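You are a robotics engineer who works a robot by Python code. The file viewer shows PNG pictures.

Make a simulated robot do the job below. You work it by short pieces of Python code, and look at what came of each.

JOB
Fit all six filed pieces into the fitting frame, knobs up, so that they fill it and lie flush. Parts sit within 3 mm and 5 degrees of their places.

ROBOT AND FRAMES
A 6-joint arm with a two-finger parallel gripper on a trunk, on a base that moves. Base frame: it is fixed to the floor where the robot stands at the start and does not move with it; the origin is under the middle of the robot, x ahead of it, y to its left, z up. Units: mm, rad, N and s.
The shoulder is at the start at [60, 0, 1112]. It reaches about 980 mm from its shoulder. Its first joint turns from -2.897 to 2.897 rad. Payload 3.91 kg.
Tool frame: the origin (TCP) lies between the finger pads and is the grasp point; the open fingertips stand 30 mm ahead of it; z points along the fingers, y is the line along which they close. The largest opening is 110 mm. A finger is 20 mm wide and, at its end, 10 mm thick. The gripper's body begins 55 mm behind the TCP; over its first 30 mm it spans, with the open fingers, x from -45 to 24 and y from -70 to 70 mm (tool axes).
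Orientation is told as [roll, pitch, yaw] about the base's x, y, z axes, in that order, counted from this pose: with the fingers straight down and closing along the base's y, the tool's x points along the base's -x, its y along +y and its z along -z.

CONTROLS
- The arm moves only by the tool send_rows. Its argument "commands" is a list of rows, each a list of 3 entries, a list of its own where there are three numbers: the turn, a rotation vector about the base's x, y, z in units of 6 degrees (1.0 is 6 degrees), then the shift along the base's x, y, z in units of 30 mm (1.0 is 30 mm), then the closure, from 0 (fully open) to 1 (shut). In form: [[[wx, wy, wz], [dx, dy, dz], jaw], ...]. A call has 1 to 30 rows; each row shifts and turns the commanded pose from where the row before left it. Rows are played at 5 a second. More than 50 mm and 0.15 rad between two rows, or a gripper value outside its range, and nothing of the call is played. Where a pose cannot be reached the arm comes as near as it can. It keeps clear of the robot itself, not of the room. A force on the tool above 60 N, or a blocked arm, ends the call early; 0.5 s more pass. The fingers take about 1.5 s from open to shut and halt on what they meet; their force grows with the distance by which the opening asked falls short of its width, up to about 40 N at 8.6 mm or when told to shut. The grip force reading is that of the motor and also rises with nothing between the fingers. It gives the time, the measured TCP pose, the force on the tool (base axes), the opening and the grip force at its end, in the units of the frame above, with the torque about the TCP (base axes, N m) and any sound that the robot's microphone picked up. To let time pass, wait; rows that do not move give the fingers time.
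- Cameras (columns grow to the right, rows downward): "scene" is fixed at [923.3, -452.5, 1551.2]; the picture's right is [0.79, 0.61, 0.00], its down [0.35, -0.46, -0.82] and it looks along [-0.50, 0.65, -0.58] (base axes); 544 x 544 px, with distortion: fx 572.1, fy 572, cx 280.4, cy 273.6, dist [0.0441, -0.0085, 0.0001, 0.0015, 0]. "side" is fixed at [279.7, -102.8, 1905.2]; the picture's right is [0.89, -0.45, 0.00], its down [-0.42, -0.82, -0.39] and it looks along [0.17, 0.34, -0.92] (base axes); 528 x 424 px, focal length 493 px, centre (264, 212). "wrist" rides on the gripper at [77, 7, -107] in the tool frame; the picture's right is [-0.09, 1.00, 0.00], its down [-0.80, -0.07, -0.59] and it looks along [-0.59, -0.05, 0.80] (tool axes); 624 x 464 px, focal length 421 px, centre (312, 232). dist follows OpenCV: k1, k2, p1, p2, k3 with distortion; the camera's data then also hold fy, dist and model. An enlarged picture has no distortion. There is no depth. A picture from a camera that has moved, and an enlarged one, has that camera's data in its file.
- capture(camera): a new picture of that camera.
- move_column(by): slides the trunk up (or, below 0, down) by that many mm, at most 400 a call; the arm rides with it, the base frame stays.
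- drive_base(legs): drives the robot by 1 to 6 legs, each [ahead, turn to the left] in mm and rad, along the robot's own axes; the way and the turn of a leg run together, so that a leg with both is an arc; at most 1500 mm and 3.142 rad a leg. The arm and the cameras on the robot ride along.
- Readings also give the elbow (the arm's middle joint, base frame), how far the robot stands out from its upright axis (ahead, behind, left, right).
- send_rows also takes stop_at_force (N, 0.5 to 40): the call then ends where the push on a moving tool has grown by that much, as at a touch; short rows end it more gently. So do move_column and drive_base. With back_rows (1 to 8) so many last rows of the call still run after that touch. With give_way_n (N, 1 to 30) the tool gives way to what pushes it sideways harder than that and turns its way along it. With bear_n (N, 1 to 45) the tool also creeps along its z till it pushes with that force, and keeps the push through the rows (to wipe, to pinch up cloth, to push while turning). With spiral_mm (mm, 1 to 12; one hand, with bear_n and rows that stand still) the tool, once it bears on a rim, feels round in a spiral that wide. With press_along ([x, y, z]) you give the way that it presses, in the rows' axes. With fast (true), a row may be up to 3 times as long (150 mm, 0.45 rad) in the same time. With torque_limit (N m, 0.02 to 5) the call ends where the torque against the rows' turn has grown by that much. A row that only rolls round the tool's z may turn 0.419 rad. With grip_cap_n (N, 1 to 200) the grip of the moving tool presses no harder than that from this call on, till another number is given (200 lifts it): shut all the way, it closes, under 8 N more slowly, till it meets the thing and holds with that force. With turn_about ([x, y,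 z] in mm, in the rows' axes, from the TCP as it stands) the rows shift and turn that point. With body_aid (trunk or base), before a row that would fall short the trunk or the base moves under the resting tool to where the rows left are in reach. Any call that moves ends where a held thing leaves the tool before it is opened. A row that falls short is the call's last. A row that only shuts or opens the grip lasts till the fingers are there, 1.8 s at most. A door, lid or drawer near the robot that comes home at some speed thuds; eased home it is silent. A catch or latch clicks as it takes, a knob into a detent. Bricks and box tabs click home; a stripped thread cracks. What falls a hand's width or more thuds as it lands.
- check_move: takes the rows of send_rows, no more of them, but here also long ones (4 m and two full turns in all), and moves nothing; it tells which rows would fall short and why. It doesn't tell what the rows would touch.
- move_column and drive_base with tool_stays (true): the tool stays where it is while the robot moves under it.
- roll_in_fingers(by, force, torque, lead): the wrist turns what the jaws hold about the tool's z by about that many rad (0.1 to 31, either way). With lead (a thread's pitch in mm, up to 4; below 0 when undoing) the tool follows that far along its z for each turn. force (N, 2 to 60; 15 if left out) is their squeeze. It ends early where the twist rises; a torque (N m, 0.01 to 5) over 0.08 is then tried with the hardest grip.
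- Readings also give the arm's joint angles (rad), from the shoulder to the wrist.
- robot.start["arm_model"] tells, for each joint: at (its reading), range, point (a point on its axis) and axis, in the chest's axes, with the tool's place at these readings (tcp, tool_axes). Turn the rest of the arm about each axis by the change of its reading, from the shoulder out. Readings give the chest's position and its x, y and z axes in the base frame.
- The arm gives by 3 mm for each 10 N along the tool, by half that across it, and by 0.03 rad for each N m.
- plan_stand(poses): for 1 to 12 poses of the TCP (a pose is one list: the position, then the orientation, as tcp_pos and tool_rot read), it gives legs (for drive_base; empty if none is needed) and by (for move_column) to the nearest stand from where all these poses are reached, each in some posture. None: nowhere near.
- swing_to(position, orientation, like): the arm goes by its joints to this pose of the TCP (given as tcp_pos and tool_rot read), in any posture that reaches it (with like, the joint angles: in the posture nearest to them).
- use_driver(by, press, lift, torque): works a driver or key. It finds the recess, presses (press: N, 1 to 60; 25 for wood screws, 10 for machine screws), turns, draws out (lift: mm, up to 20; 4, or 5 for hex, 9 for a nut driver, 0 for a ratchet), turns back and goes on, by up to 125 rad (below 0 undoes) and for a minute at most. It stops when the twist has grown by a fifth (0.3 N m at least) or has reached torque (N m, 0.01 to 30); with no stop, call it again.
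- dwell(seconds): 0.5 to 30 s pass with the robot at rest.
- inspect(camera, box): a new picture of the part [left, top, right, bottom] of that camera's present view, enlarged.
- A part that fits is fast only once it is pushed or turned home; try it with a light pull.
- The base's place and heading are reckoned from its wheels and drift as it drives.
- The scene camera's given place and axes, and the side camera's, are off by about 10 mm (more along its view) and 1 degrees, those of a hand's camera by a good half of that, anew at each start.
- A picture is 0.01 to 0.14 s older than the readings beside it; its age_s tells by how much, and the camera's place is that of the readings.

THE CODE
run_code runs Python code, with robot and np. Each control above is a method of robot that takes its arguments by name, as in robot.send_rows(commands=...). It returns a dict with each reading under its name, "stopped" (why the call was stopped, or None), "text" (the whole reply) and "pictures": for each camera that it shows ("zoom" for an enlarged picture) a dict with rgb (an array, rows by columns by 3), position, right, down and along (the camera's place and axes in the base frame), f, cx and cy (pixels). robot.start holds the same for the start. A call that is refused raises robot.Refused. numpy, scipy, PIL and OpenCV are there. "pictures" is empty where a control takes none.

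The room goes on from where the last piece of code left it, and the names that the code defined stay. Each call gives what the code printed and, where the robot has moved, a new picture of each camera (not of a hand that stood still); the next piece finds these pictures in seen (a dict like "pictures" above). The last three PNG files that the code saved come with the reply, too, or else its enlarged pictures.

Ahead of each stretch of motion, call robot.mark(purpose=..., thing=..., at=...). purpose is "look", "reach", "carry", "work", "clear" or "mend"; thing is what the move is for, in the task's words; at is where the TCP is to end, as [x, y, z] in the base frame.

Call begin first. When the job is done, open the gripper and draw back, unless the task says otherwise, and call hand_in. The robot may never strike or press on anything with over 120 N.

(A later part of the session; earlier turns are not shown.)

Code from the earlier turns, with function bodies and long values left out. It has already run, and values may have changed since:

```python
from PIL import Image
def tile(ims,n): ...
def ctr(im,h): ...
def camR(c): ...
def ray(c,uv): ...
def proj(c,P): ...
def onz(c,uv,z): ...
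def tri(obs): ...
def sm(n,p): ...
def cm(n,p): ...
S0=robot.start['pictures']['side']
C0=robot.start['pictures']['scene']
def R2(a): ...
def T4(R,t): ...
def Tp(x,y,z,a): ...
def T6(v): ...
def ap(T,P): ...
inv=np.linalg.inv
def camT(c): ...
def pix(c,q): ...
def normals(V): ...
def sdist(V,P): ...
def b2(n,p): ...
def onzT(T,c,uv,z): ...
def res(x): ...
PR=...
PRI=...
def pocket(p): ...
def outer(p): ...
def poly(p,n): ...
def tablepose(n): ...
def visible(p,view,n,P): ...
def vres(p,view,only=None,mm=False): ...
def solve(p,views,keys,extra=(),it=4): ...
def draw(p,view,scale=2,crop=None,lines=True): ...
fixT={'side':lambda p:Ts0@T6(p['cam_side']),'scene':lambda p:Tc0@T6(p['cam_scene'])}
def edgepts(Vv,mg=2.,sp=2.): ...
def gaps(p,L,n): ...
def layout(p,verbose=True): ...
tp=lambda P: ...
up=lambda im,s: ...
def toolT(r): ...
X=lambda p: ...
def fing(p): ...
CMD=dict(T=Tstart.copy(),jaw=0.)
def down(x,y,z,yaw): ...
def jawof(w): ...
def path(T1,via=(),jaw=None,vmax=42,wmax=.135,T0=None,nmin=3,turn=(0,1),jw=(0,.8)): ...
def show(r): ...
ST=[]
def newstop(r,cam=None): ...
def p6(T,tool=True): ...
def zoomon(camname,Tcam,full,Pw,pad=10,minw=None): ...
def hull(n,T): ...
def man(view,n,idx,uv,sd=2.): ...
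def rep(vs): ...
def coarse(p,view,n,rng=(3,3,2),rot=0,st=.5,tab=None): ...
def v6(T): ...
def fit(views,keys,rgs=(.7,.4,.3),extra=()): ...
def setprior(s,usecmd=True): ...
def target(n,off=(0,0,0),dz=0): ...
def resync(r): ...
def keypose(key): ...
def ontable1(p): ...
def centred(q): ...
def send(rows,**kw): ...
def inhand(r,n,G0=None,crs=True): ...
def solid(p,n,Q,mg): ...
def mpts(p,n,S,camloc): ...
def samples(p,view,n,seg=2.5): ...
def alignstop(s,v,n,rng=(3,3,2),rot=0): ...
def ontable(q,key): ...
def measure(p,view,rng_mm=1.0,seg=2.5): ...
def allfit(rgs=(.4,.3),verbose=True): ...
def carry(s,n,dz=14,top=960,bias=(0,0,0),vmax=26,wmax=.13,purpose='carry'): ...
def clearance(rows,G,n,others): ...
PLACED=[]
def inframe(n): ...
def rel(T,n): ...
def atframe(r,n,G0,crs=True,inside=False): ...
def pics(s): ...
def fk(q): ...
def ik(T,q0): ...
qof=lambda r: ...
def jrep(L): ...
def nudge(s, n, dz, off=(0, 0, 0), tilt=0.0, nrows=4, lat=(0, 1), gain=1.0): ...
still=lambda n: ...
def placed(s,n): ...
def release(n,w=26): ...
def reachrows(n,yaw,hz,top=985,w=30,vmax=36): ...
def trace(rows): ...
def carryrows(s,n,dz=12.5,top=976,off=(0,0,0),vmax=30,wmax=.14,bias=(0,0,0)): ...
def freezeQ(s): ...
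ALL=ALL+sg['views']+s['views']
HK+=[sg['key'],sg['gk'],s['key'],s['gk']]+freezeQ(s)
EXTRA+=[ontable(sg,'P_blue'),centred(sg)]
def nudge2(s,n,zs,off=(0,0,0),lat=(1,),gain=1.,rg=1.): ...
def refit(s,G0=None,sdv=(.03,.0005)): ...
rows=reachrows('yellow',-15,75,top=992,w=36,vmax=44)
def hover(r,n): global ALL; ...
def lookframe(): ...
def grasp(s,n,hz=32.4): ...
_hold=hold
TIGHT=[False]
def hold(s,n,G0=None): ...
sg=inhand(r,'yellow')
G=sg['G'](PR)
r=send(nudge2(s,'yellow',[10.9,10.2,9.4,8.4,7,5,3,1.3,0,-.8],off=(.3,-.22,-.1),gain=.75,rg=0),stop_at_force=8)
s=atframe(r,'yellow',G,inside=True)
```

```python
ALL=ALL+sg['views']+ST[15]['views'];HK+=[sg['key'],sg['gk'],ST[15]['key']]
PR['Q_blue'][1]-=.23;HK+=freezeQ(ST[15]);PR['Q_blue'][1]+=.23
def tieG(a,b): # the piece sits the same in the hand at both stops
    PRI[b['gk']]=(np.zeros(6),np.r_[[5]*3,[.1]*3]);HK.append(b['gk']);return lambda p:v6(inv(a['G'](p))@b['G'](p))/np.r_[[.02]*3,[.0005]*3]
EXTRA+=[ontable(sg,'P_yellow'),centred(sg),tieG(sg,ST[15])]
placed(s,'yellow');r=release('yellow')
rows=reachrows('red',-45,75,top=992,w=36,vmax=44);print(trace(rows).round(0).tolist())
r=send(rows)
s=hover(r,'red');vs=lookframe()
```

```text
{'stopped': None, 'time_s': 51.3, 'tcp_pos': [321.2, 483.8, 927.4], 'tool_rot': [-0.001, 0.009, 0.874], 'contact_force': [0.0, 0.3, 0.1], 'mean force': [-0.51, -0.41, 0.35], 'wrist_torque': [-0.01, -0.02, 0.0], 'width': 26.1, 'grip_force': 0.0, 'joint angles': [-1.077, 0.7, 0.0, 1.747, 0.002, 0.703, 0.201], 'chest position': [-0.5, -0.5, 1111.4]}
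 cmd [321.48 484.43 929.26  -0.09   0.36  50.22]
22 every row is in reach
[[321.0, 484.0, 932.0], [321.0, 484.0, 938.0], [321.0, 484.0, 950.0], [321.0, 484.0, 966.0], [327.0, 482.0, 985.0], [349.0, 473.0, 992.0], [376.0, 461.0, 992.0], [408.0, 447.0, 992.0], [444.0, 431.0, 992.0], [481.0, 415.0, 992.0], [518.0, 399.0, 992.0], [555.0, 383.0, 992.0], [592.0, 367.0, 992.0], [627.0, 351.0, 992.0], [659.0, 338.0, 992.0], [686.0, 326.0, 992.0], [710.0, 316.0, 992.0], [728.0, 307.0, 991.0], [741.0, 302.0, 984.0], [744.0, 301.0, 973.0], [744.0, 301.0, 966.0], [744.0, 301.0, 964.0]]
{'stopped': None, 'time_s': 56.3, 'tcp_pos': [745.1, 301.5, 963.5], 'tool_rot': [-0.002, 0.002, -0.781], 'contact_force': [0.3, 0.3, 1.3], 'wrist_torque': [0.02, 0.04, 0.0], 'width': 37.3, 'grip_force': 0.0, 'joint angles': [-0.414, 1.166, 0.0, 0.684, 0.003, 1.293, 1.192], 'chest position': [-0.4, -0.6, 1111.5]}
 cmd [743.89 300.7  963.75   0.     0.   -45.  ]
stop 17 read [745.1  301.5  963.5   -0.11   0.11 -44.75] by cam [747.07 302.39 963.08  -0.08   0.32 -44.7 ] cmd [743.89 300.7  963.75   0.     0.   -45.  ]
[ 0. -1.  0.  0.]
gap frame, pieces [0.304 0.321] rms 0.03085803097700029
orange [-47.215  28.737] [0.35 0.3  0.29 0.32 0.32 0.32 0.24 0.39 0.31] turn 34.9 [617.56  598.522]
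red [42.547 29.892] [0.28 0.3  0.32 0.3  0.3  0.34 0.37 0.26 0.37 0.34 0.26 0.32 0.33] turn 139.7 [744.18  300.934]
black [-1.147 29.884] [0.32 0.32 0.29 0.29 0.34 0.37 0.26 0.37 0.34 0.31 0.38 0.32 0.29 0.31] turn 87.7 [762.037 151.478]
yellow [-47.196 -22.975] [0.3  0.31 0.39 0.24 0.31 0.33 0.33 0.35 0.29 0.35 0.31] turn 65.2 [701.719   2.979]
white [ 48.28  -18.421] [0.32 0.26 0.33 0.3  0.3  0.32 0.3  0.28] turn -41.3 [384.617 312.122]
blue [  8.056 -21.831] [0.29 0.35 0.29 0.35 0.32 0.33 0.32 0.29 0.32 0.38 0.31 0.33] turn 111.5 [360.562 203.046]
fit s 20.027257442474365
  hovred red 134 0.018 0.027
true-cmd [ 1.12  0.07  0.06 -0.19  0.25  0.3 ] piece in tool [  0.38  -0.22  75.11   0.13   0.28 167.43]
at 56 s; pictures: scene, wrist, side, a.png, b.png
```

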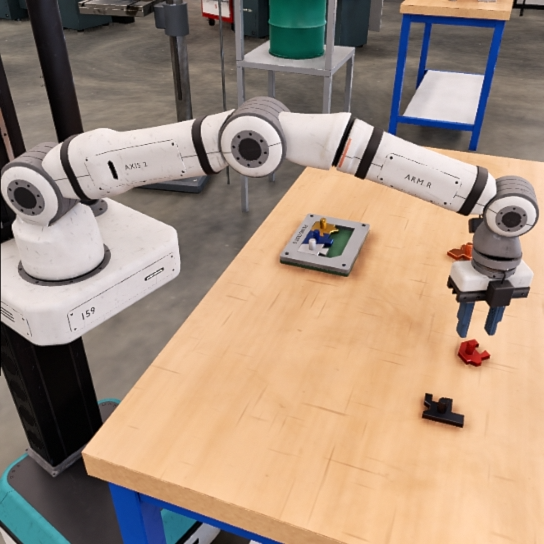

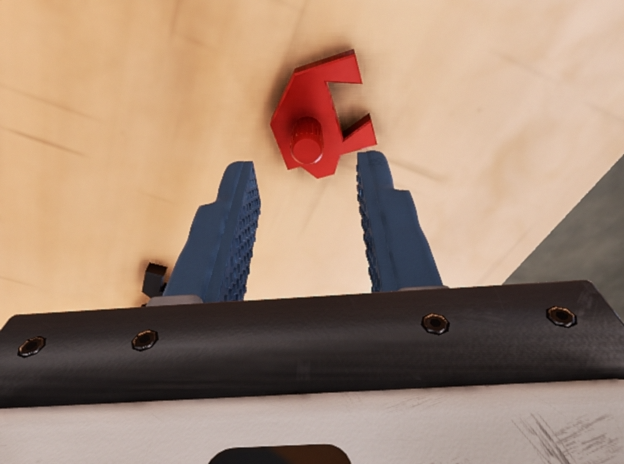

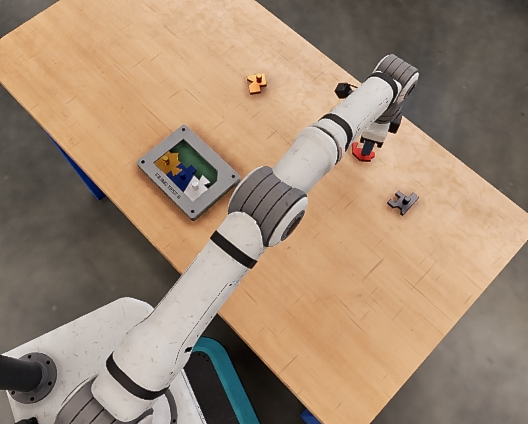

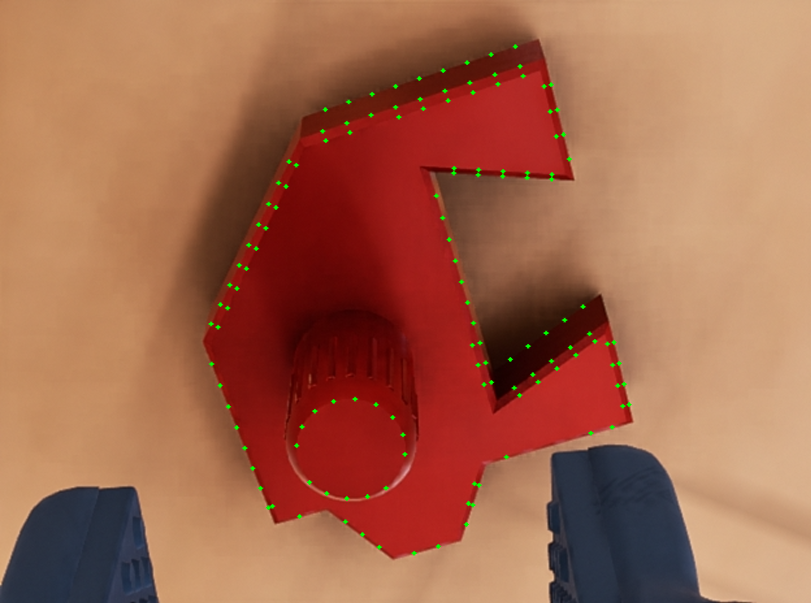

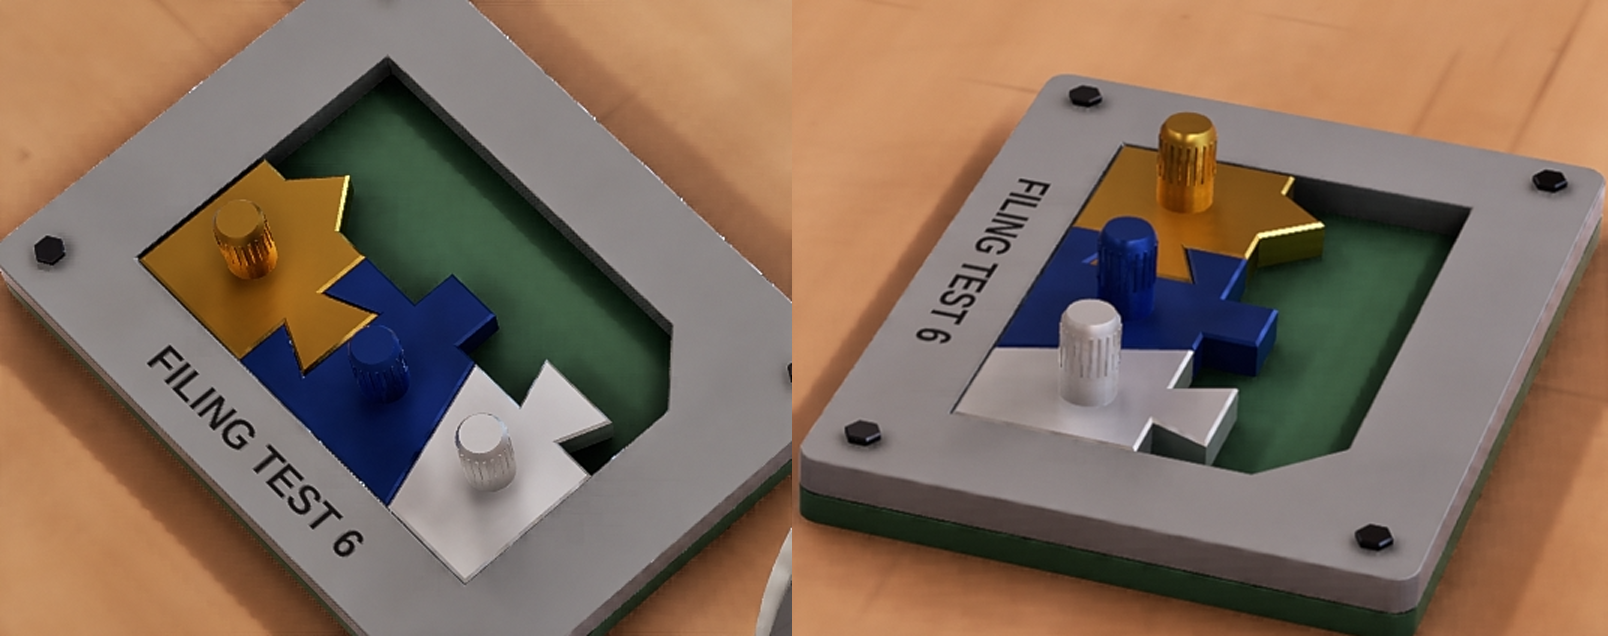

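```python
def fitplaced(vs):
    for m in PLACED: PRI['Q_'+m]=(PR['Q_'+m].copy(),np.array([.4,.4,.01]))
    fit(vs,['Q_'+m for m in PLACED],(.5,.3))
    for m in PLACED: print('  placed',m,rel(inframe(m)(PR),m)[[0,1,5]])
fitplaced(vs)
TIGHT[0]=False
r=grasp(s,'red');sg=inhand(r,'red');G=sg['G'](PR)
assert 12<r['width']<14.5 and abs(G[0,3])<2.5
r=send(carryrows(sg,'red',off=(.2,-.2,0),vmax=40,top=972,bias=(.2,.7,.3)))
TIGHT[0]=True
if not r['stopped']:
    s=atframe(r,'red',G);jrep([s]);pics(s)
```

```text
placed white [ 0.43 -0.28 -0.1 ]
  placed blue [ 0.23 -0.15 -0.3 ]
  placed yellow [ 0.47 -0.09 -0.19]
{'stopped': None, 'time_s': 58.2, 'tcp_pos': [742.9, 299.4, 920.1], 'tool_rot': [-0.002, 0.004, -0.781], 'contact_force': [0.0, -0.6, -0.1], 'mean force': [0.32, 0.0, 0.05], 'wrist_torque': [0.04, 0.01, 0.02], 'width': 12.7, 'grip_force': 39.8, 'joint angles': [-0.414, 1.206, 0.0, 0.719, 0.003, 1.218, 1.192], 'chest position': [-0.3, -0.5, 1111.4]}
 cmd [743.62 300.9  921.07   0.     0.   -45.  ]
stop 18 read [742.9  299.4  920.1   -0.11   0.23 -44.75] by cam [744.27 301.63 920.26  -0.14   0.27 -44.69] cmd [743.62 300.9  921.07   0.     0.   -45.  ]
in hand [ -0.3    0.01  31.9    0.18   0.33 167.63]
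  heldH_18 red 92 0.019 0.031
30 [94.9, 94.9, 94.9, 95.1, 96.2, 100.2, 107.5, 116.9, 128.6, 142.3, 151.6, 126.9, 103.2, 81.0, 60.7, 43.8, 34.0, 33.0, 33.4, 33.5, 33.5, 28.9, 19.8, 13.4, 12.6, 10.0, 6.7, 5.6, 3.8, 2.6]
every row is in reach
{'stopped': None, 'time_s': 64.6, 'tcp_pos': [400.6, 414.4, 941.3], 'tool_rot': [0.0, 0.003, 1.66], 'contact_force': [-0.3, 0.2, 0.2], 'wrist_torque': [0.01, 0.0, 0.0], 'width': 12.7, 'grip_force': 39.8, 'joint angles': [-0.885, 0.649, 0.0, 1.803, -0.002, 0.691, -0.773], 'chest position': [-0.5, -0.4, 1111.4]}
 cmd [398.41 414.91 941.23  -0.24   0.29  95.2 ]
stop 19 read [400.6  414.4  941.3    0.     0.17  95.11] by cam [401.71 414.02 939.89  -0.09   0.17  95.18] cmd [398.41 414.91 941.23  -0.24   0.29  95.2 ]
resid wrist 363 0.021 scene 213 0.039 held 87 0.026
in hand [ -0.28   0.02  31.9    0.18   0.33 167.61]  true-cmd [ 1.6  -0.85 -0.1   0.1  -0.12 -0.14]
HELD off place [ 0.82  1.41 12.7  -0.07  0.13 -0.12]
  placed white [ 0.43 -0.29 -0.11]
  placed blue [ 0.38 -0.04 -0.19]
  placed yellow [ 0.68 -0.05 -0.06]
H_19 qc [-0.889  0.648  1.803 -0.01   0.691 -0.765] read-cmd [ 4.   0.5 -0.3  8.3  0.4 -8.1] true-cmd [ 4.3  0.7 -1.1  4.1  0.1 -5. ]
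at 65 s; pictures: scene, wrist, side, a.png
```

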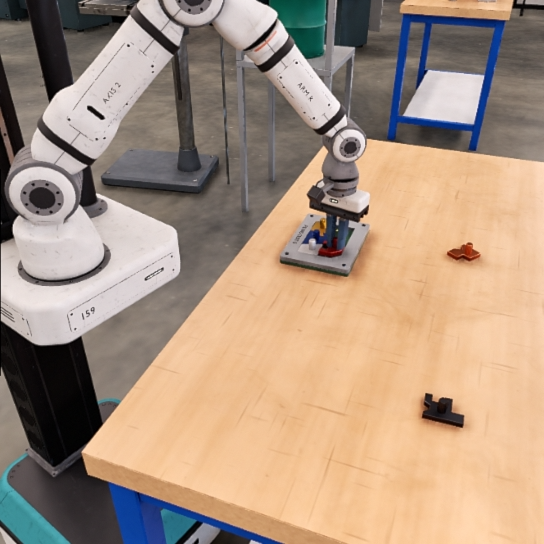

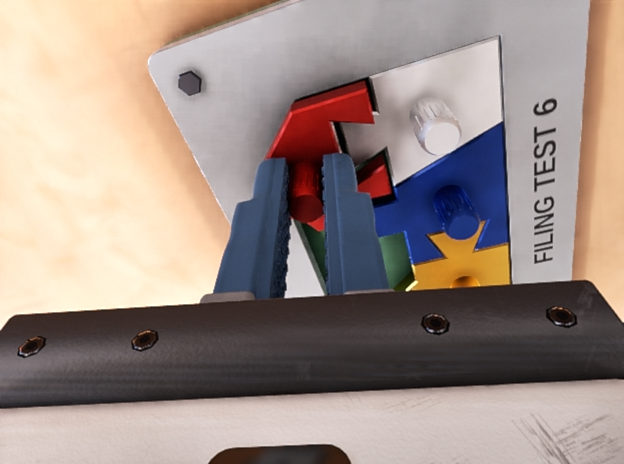

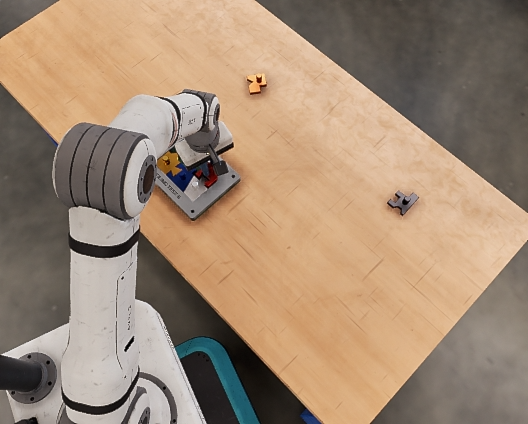

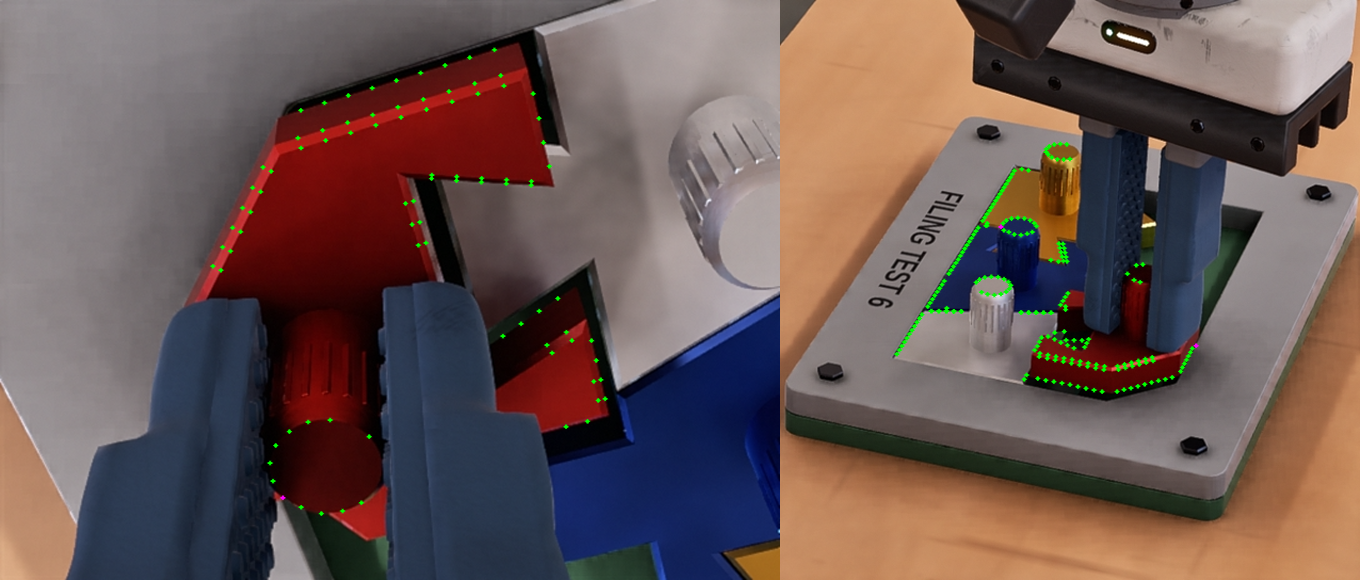

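```python
r=send(nudge2(s,'red',[11.9,11.1,10.6],off=(.15,-.2,-.1),gain=.7,rg=0),stop_at_force=8)
s=atframe(r,'red',G);jrep([s]);pics(s)
```

```text
shift [-1.208  0.1  ] [-0.8 -0.8 -0.5] turn 0.0
{'stopped': None, 'time_s': 65.6, 'tcp_pos': [398.4, 414.6, 938.2], 'tool_rot': [0.0, 0.003, 1.66], 'contact_force': [0.7, 0.8, -0.8], 'wrist_torque': [-0.01, 0.02, 0.03], 'width': 12.7, 'grip_force': 40.1, 'joint angles': [-0.888, 0.651, 0.0, 1.808, -0.002, 0.684, -0.77], 'chest position': [-0.4, -0.5, 1111.4]}
 cmd [397.21 415.01 939.13  -0.24   0.29  95.2 ]
stop 20 read [398.4  414.6  938.2    0.     0.17  95.11] by cam [398.06 413.87 938.39  -0.08   0.09  95.05] cmd [397.21 415.01 939.13  -0.24   0.29  95.2 ]
resid wrist 360 0.023 scene 197 0.048 held 85 0.023
in hand [ -0.28   0.02  31.89   0.17   0.32 167.62]  true-cmd [ 0.75 -1.   -0.22  0.04 -0.07 -0.1 ]
HELD off place [ 0.29 -0.53 10.49 -0.02  0.07 -0.09]
  placed white [ 0.42 -0.28 -0.06]
  placed blue [ 0.4  -0.05 -0.18]
  placed yellow [ 0.72 -0.07 -0.03]
H_20 qc [-0.891  0.651  1.806 -0.01   0.685 -0.763] read-cmd [ 2.9  0.   1.8  8.3 -1.2 -7.1] true-cmd [ 2.8 -0.3  1.4  2.1 -1.5 -2.7]
at 66 s; pictures: scene, wrist, side, a.png
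```

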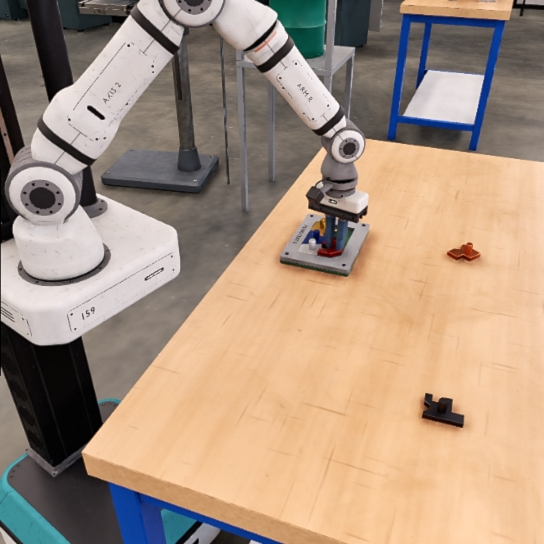

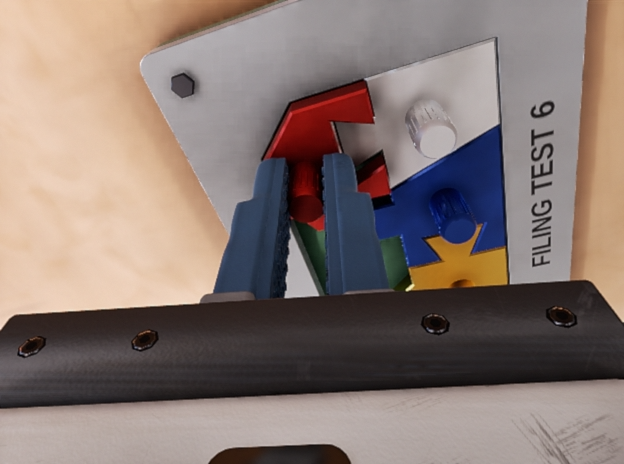

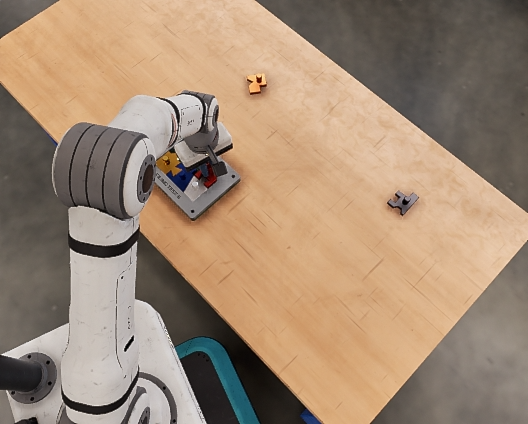

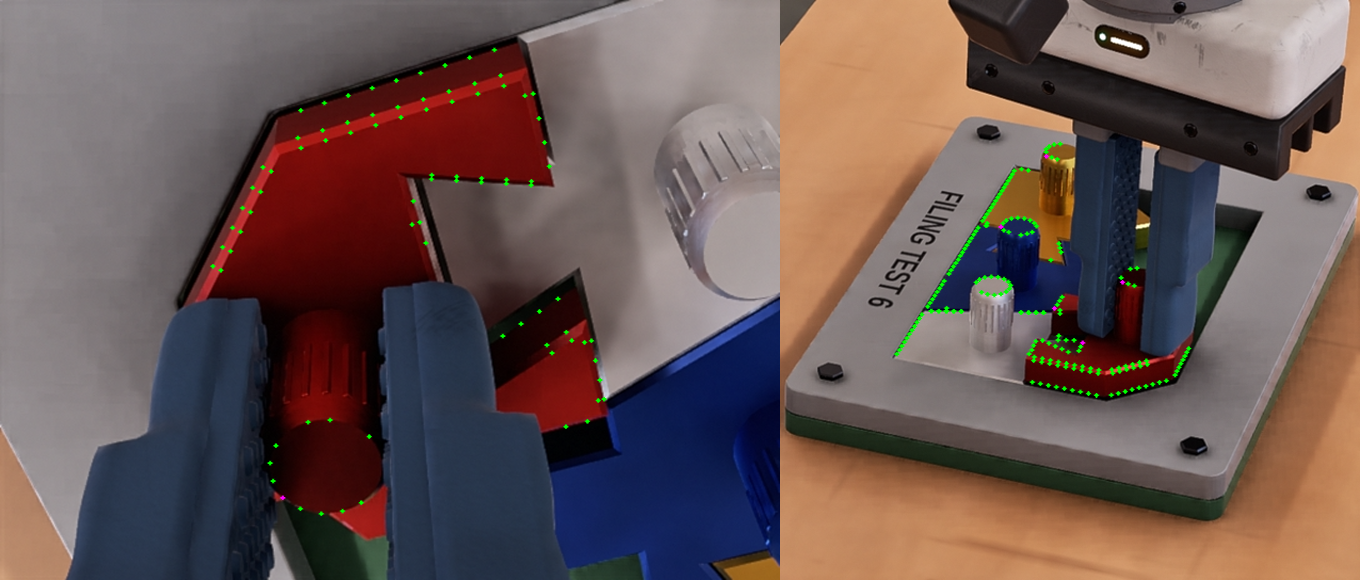

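```python
r=send(nudge2(s,'red',[10,9.3,8.4,7,5,3,1.3,0,-.7],off=(.25,-.1,-.1),gain=.9,rg=0),stop_at_force=8)
s=atframe(r,'red',G,inside=True);jrep([s]);pics(s)
```

```text
shift [0.364 0.143] [-0.49 -0.7  -0.9  -1.4  -2.   -2.   -1.7  -1.3  -0.7 ] turn -0.0
{'stopped': None, 'time_s': 67.6, 'tcp_pos': [398.1, 415.0, 927.8], 'tool_rot': [0.0, 0.003, 1.66], 'contact_force': [-0.2, -0.9, 0.3], 'wrist_torque': [-0.04, 0.03, -0.03], 'width': 12.7, 'grip_force': 40.0, 'joint angles': [-0.888, 0.668, 0.0, 1.81, -0.002, 0.665, -0.77], 'chest position': [-0.6, -0.5, 1111.5]}
 cmd [397.57 415.15 927.94  -0.24   0.29  95.2 ]
stop 21 read [398.1  415.   927.8    0.     0.17  95.11] by cam [398.74 414.84 929.03  -0.12   0.21  95.06] cmd [397.57 415.15 927.94  -0.24   0.29  95.2 ]
resid wrist 328 0.017 scene 188 0.071 held 56 0.022
in hand [ -0.29  -0.    31.9    0.17   0.33 167.62]  true-cmd [ 0.39 -1.22  0.7   0.09 -0.07 -0.05]
HELD off place [ 0.35 -0.55  0.22 -0.07  0.08 -0.04]
  placed white [ 0.4  -0.24 -0.02]
  placed blue [ 0.38 -0.04 -0.11]
  placed yellow [ 0.7  -0.08 -0.02]
H_21 qc [-0.89   0.671  1.807 -0.011  0.664 -0.763] read-cmd [ 2.5 -3.5  3.   8.6  1.1 -7.1] true-cmd [ 2.8 -2.4  2.2  3.3  0.4 -4.5]
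at 68 s; pictures: scene, wrist, side, a.png
```

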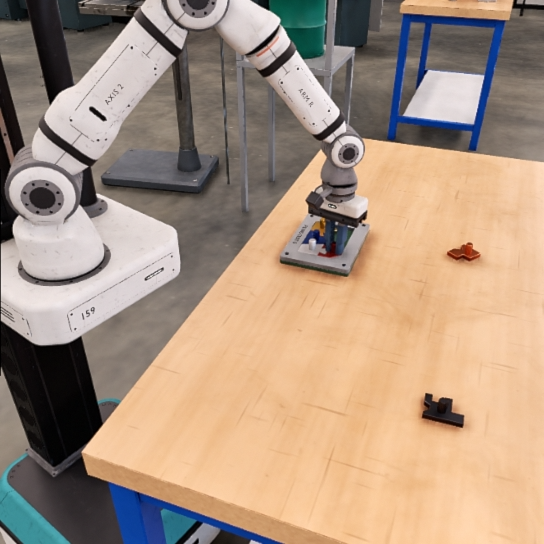

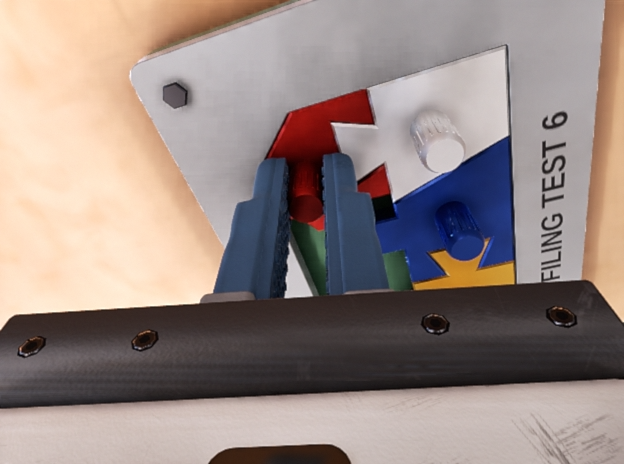

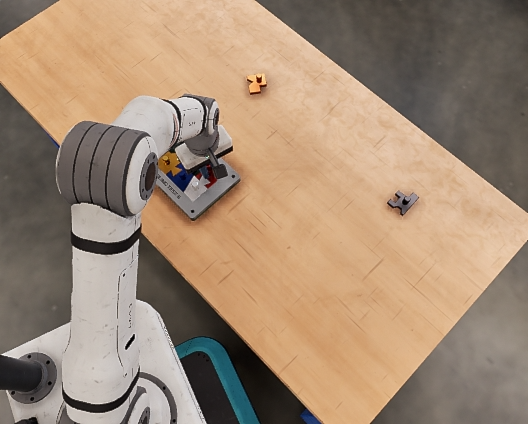

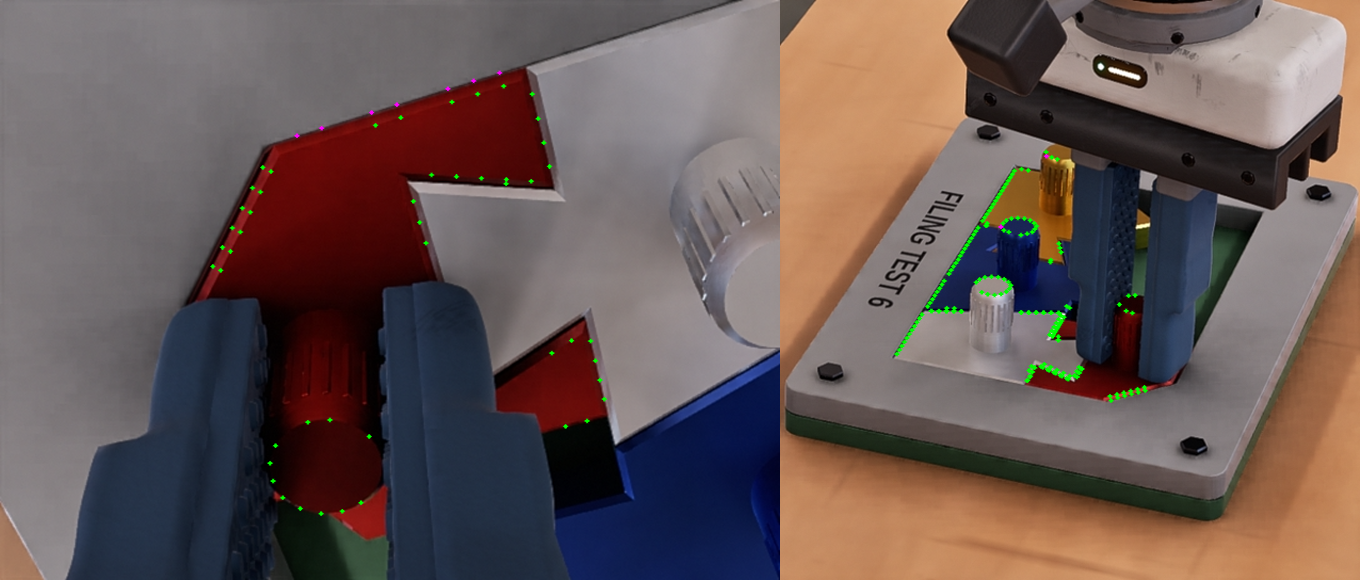

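```python
placed(s,'red');r=release('red')
rows=reachrows('black',5,75,top=992,w=36,vmax=44);print(trace(rows).round(0).tolist())
r=send(rows)
s=hover(r,'black');vs=lookframe()
```

```text
{'stopped': None, 'time_s': 68.2, 'tcp_pos': [398.4, 415.1, 927.5], 'tool_rot': [0.0, 0.005, 1.66], 'contact_force': [0.1, -0.7, -0.2], 'mean force': [-0.21, 0.32, 0.5], 'wrist_torque': [-0.01, -0.02, 0.05], 'width': 26.4, 'grip_force': 0.1, 'joint angles': [-0.888, 0.67, 0.0, 1.808, -0.003, 0.665, -0.77], 'chest position': [-0.5, -0.5, 1111.4]}
 cmd [397.57 415.15 927.94  -0.24   0.29  95.2 ]
21 every row is in reach
[[398.0, 415.0, 930.0], [398.0, 415.0, 938.0], [398.0, 415.0, 950.0], [398.0, 415.0, 968.0], [405.0, 410.0, 987.0], [426.0, 395.0, 992.0], [452.0, 376.0, 992.0], [482.0, 354.0, 992.0], [515.0, 330.0, 992.0], [549.0, 305.0, 992.0], [583.0, 281.0, 992.0], [617.0, 257.0, 992.0], [650.0, 233.0, 992.0], [680.0, 211.0, 992.0], [706.0, 192.0, 992.0], [728.0, 176.0, 992.0], [746.0, 163.0, 991.0], [759.0, 154.0, 985.0], [762.0, 152.0, 974.0], [762.0, 151.0, 966.0], [762.0, 151.0, 964.0]]
{'stopped': None, 'time_s': 72.8, 'tcp_pos': [762.6, 150.8, 962.6], 'tool_rot': [-0.002, 0.003, 0.094], 'contact_force': [0.2, -0.1, 0.6], 'wrist_torque': [0.01, 0.0, -0.01], 'width': 35.1, 'grip_force': 0.1, 'joint angles': [-0.211, 1.044, 0.0, 0.935, -0.002, 1.166, 0.119], 'chest position': [-0.3, -0.6, 1111.5]}
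 cmd [762.04 151.48 963.7    0.     0.     5.  ]
stop 22 read [762.6  150.8  962.6   -0.11   0.17   5.39] by cam [763.53 150.23 961.25  -0.18   0.28   5.28] cmd [762.04 151.48 963.7    0.     0.     5.  ]
[-1.  -0.5 -1.   0. ]
gap frame, pieces [0.307 0.316] rms 0.032522217297861714
orange [-47.216  28.732] [0.35 0.3  0.23 0.31 0.34 0.32 0.23 0.38 0.3 ] turn 34.9 [617.47  598.621]
red [42.548 29.883] [0.28 0.31 0.31 0.3  0.3  0.33 0.36 0.28 0.31 0.33 0.27 0.33 0.33] turn 139.7 [744.172 301.059]
black [-1.151 29.883] [0.34 0.31 0.23 0.29 0.33 0.31 0.28 0.36 0.33 0.32 0.36 0.31 0.26 0.32] turn 87.7 [762.075 151.611]
yellow [-47.194 -22.97 ] [0.3  0.3  0.38 0.24 0.3  0.33 0.33 0.34 0.29 0.35 0.32] turn 65.2 [701.792   3.093]
white [ 48.278 -18.427] [0.33 0.25 0.33 0.3  0.3  0.31 0.31 0.28] turn -41.3 [384.595 312.15 ]
blue [  8.055 -21.825] [0.3  0.35 0.29 0.34 0.33 0.33 0.33 0.26 0.31 0.36 0.32 0.33] turn 111.5 [360.572 203.067]
fit s 27.88815474510193
  hovblack black 163 0.034 0.045
true-cmd [ 0.49 -1.2  -0.88 -0.18  0.29  0.34] piece in tool [ -0.05   1.59  74.11   0.1    0.33 165.45]
at 73 s; pictures: scene, wrist, side, a.png, b.png
```

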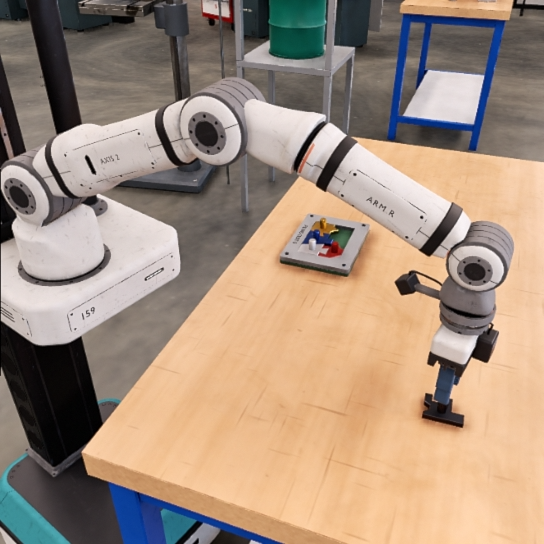

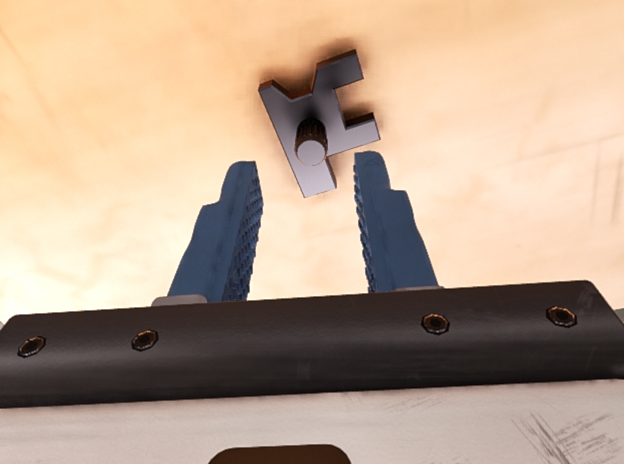

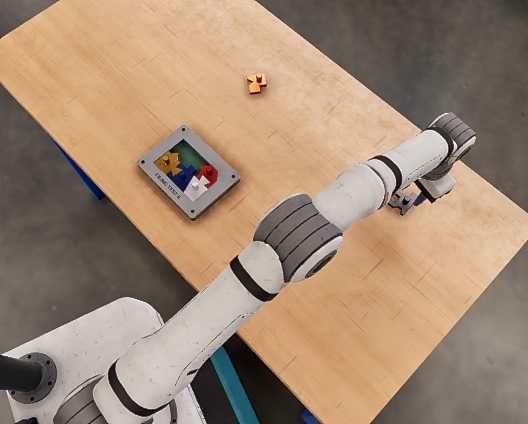

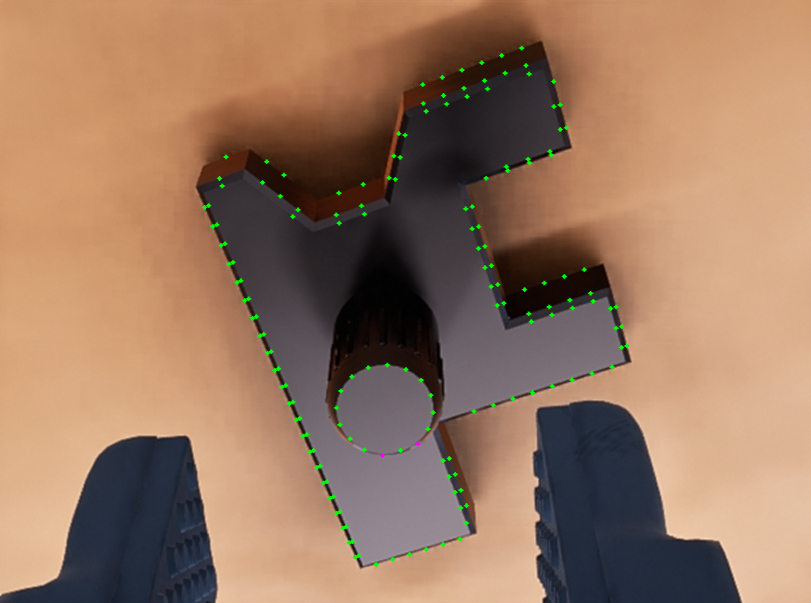

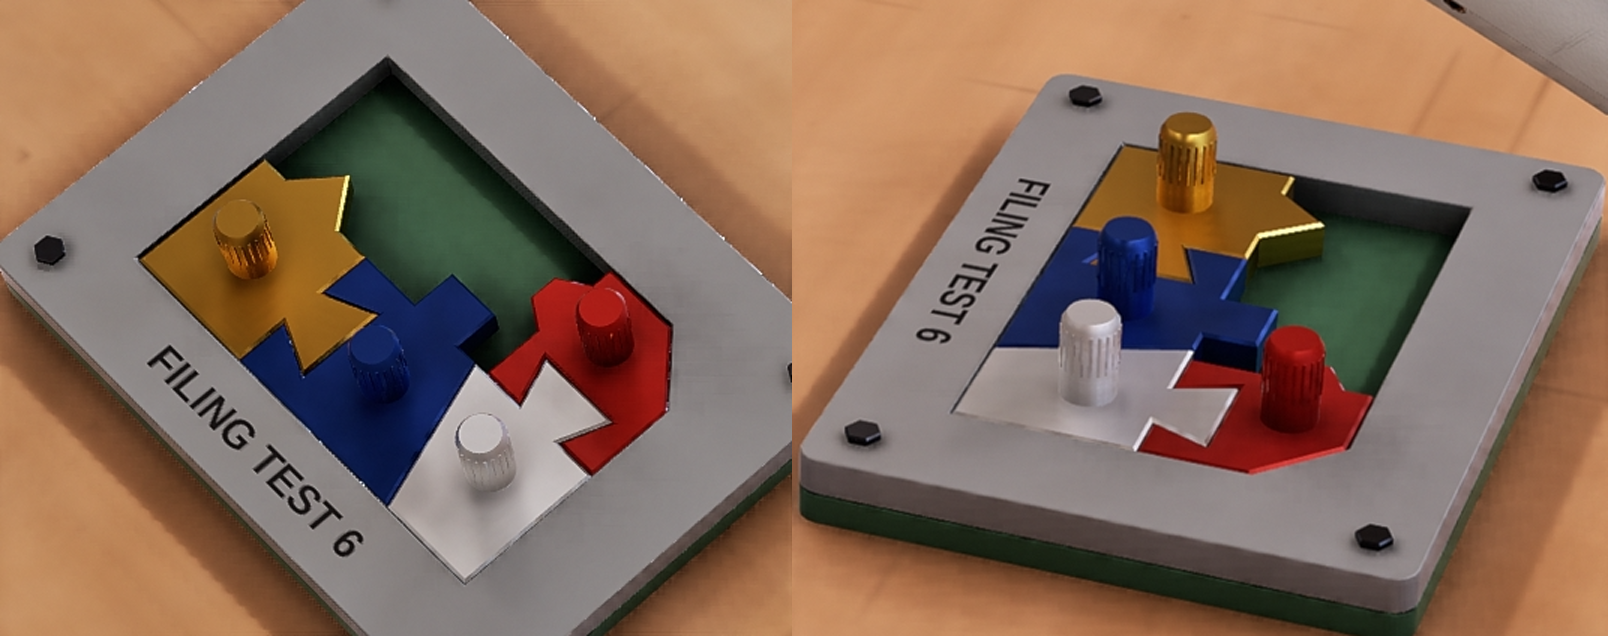

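```python
fitplaced(vs)
TIGHT[0]=False
r=grasp(s,'black');sg=inhand(r,'black');G=sg['G'](PR)
assert 12<r['width']<14.5 and abs(G[0,3])<2.5
r=send(carryrows(sg,'black',dz=12,off=(.35,-.1,-.1),vmax=40,top=976,bias=(-.4,.85,.3)))
TIGHT[0]=True
if not r['stopped']:
    s=atframe(r,'black',G);jrep([s]);pics(s)
```

```text
placed white [ 0.43 -0.3  -0.13]
  placed blue [ 0.25 -0.16 -0.28]
  placed yellow [ 0.46 -0.11 -0.19]
  placed red [ 0.59 -0.46 -0.6 ]
{'stopped': None, 'time_s': 74.8, 'tcp_pos': [761.7, 152.3, 920.9], 'tool_rot': [0.001, -0.001, 0.093], 'contact_force': [-0.3, -0.1, 0.2], 'mean force': [-0.1, 0.4, 0.41], 'wrist_torque': [-0.01, -0.01, -0.05], 'width': 12.9, 'grip_force': 39.8, 'joint angles': [-0.213, 1.087, 0.0, 0.962, 0.002, 1.089, 0.119], 'chest position': [-0.3, -0.5, 1111.4]}
 cmd [761.83 152.21 921.55   0.     0.     5.  ]
stop 23 read [761.7  152.3  920.9    0.06  -0.06   5.33] by cam [762.55 150.72 920.97   0.02  -0.13   5.39] cmd [761.83 152.21 921.55   0.     0.     5.  ]
in hand [  0.01  -0.01  32.65  -0.04  -0.12 165.35]
  heldH_23 black 106 0.024 0.047
25 [335.7, 335.7, 335.5, 330.6, 313.5, 291.9, 266.5, 237.5, 204.1, 165.9, 127.3, 90.2, 56.9, 36.4, 35.2, 18.0, 14.6, 14.6, 13.3, 11.8, 13.1, 7.2, 5.1, 3.3, 2.1]
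every row is in reach
{'stopped': None, 'time_s': 80.0, 'tcp_pos': [384.3, 455.8, 942.0], 'tool_rot': [0.0, 0.0, 1.628], 'contact_force': [0.2, 0.1, -2.0], 'wrist_torque': [0.02, 0.01, 0.0], 'width': 12.8, 'grip_force': 39.7, 'joint angles': [-0.953, 0.691, 0.0, 1.717, -0.002, 0.733, -0.672], 'chest position': [-0.3, -0.4, 1111.4]}
 cmd [384.84 456.74 941.48   0.07  -0.11  92.84]
stop 24 read [384.3  455.8  942.     0.     0.    93.28] by cam [386.22 455.03 940.98  -0.17   0.03  93.19] cmd [384.84 456.74 941.48   0.07  -0.11  92.84]
resid wrist 468 0.017 scene 345 0.045 held 91 0.024
in hand [  0.04  -0.01  32.66  -0.04  -0.13 165.36]  true-cmd [ 0.36 -1.11 -0.42 -0.19  0.15  0.34]
HELD off place [ 0.72 -0.14 11.86  0.14 -0.2   0.24]
  placed white [ 0.42 -0.26 -0.1 ]
  placed blue [ 0.3  -0.05 -0.14]
  placed yellow [ 0.58 -0.06 -0.12]
  placed red [ 0.46 -0.3  -0.18]
H_24 qc [-0.952  0.693  1.712  0.003  0.736 -0.671] read-cmd [-1.4 -1.9  4.8 -5.3 -2.9 -0.5] true-cmd [ 0.1 -0.6  2.7 -6.3 -2.2 -1.4]
at 80 s; pictures: scene, wrist, side, a.png
```

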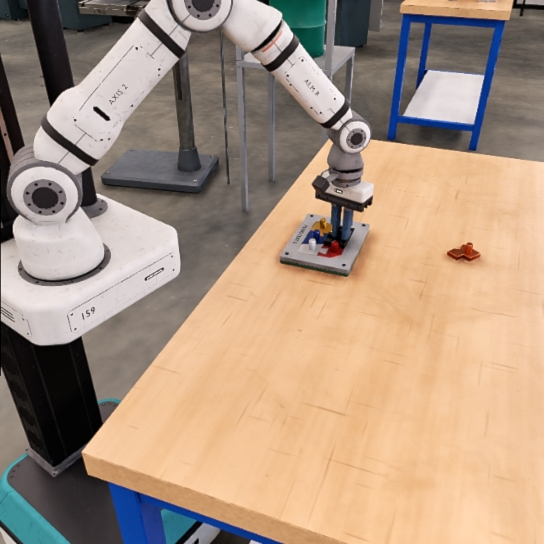

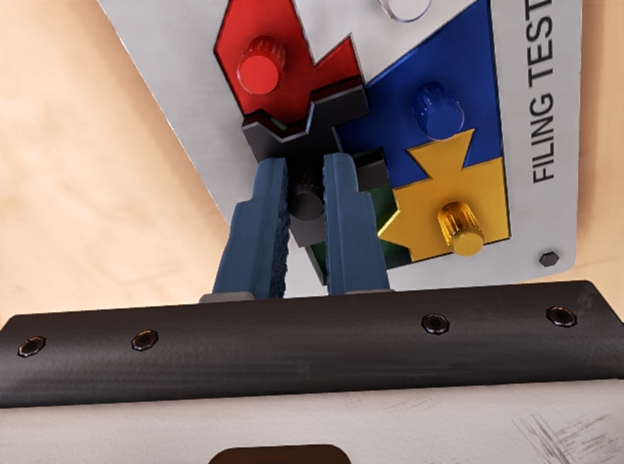

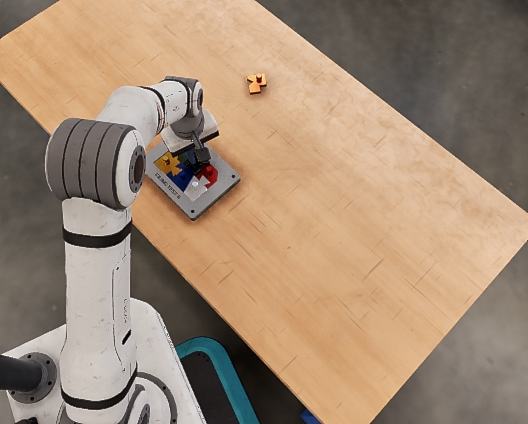

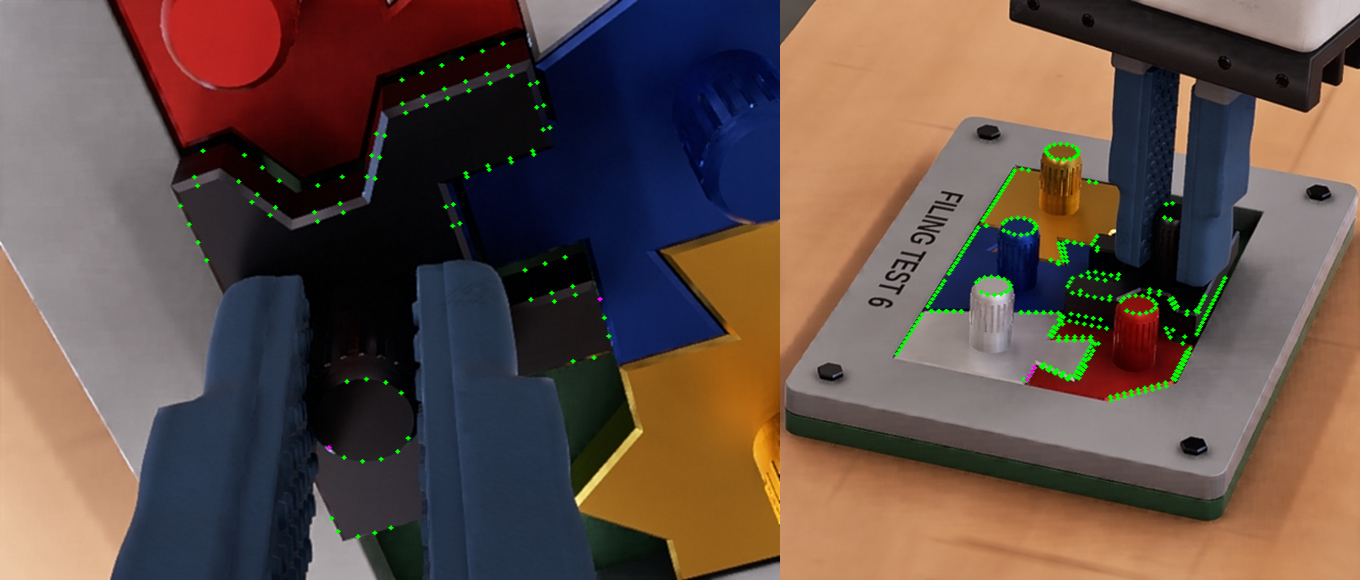

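```python
r=send(nudge2(s,'black',[11,10.2,9.4,8.4,7,5,3,1.3,0,-.8],off=(.36,-.08,-.12),gain=.85,rg=.6),stop_at_force=8)
s=atframe(r,'black',G,inside=True);jrep([s]);pics(s)
```

```text
shift [-0.066  0.322] [-0.86 -0.8  -0.8  -1.   -1.4  -2.   -2.   -1.7  -1.3  -0.8 ] turn -0.2144983402250297
{'stopped': None, 'time_s': 82.3, 'tcp_pos': [386.3, 456.0, 929.1], 'tool_rot': [0.001, -0.002, 1.618], 'contact_force': [-0.8, -0.7, 1.1], 'wrist_torque': [-0.01, 0.05, 0.05], 'width': 12.8, 'grip_force': 39.8, 'joint angles': [-0.951, 0.712, 0.0, 1.717, 0.0, 0.712, -0.667], 'chest position': [-0.5, -0.5, 1111.5]}
 cmd [384.78 457.06 928.82   0.07  -0.11  92.63]
stop 25 read [386.3  456.   929.1    0.06  -0.11  92.7 ] by cam [386.42 456.33 929.56   0.01  -0.04  92.71] cmd [384.78 457.06 928.82   0.07  -0.11  92.63]
resid wrist 473 0.013 scene 316 0.055 held 68 0.024
in hand [  0.03  -0.01  32.66  -0.04  -0.12 165.37]  true-cmd [ 0.74 -1.18  0.62 -0.14  0.1   0.08]
HELD off place [ 0.53  0.22  0.25  0.1  -0.13 -0.24]
  placed white [ 0.41 -0.26 -0.1 ]
  placed blue [ 0.32 -0.05 -0.15]
  placed yellow [ 0.57 -0.05 -0.12]
  placed red [ 0.45 -0.15 -0.2 ]
H_25 qc [-0.952  0.715  1.714  0.003  0.713 -0.667] read-cmd [ 1.  -2.7  3.2 -3.4 -0.5  0.5] true-cmd [ 1.2 -2.1  2.  -4.7 -0.   0.8]
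at 82 s; pictures: scene, wrist, side, a.png
```

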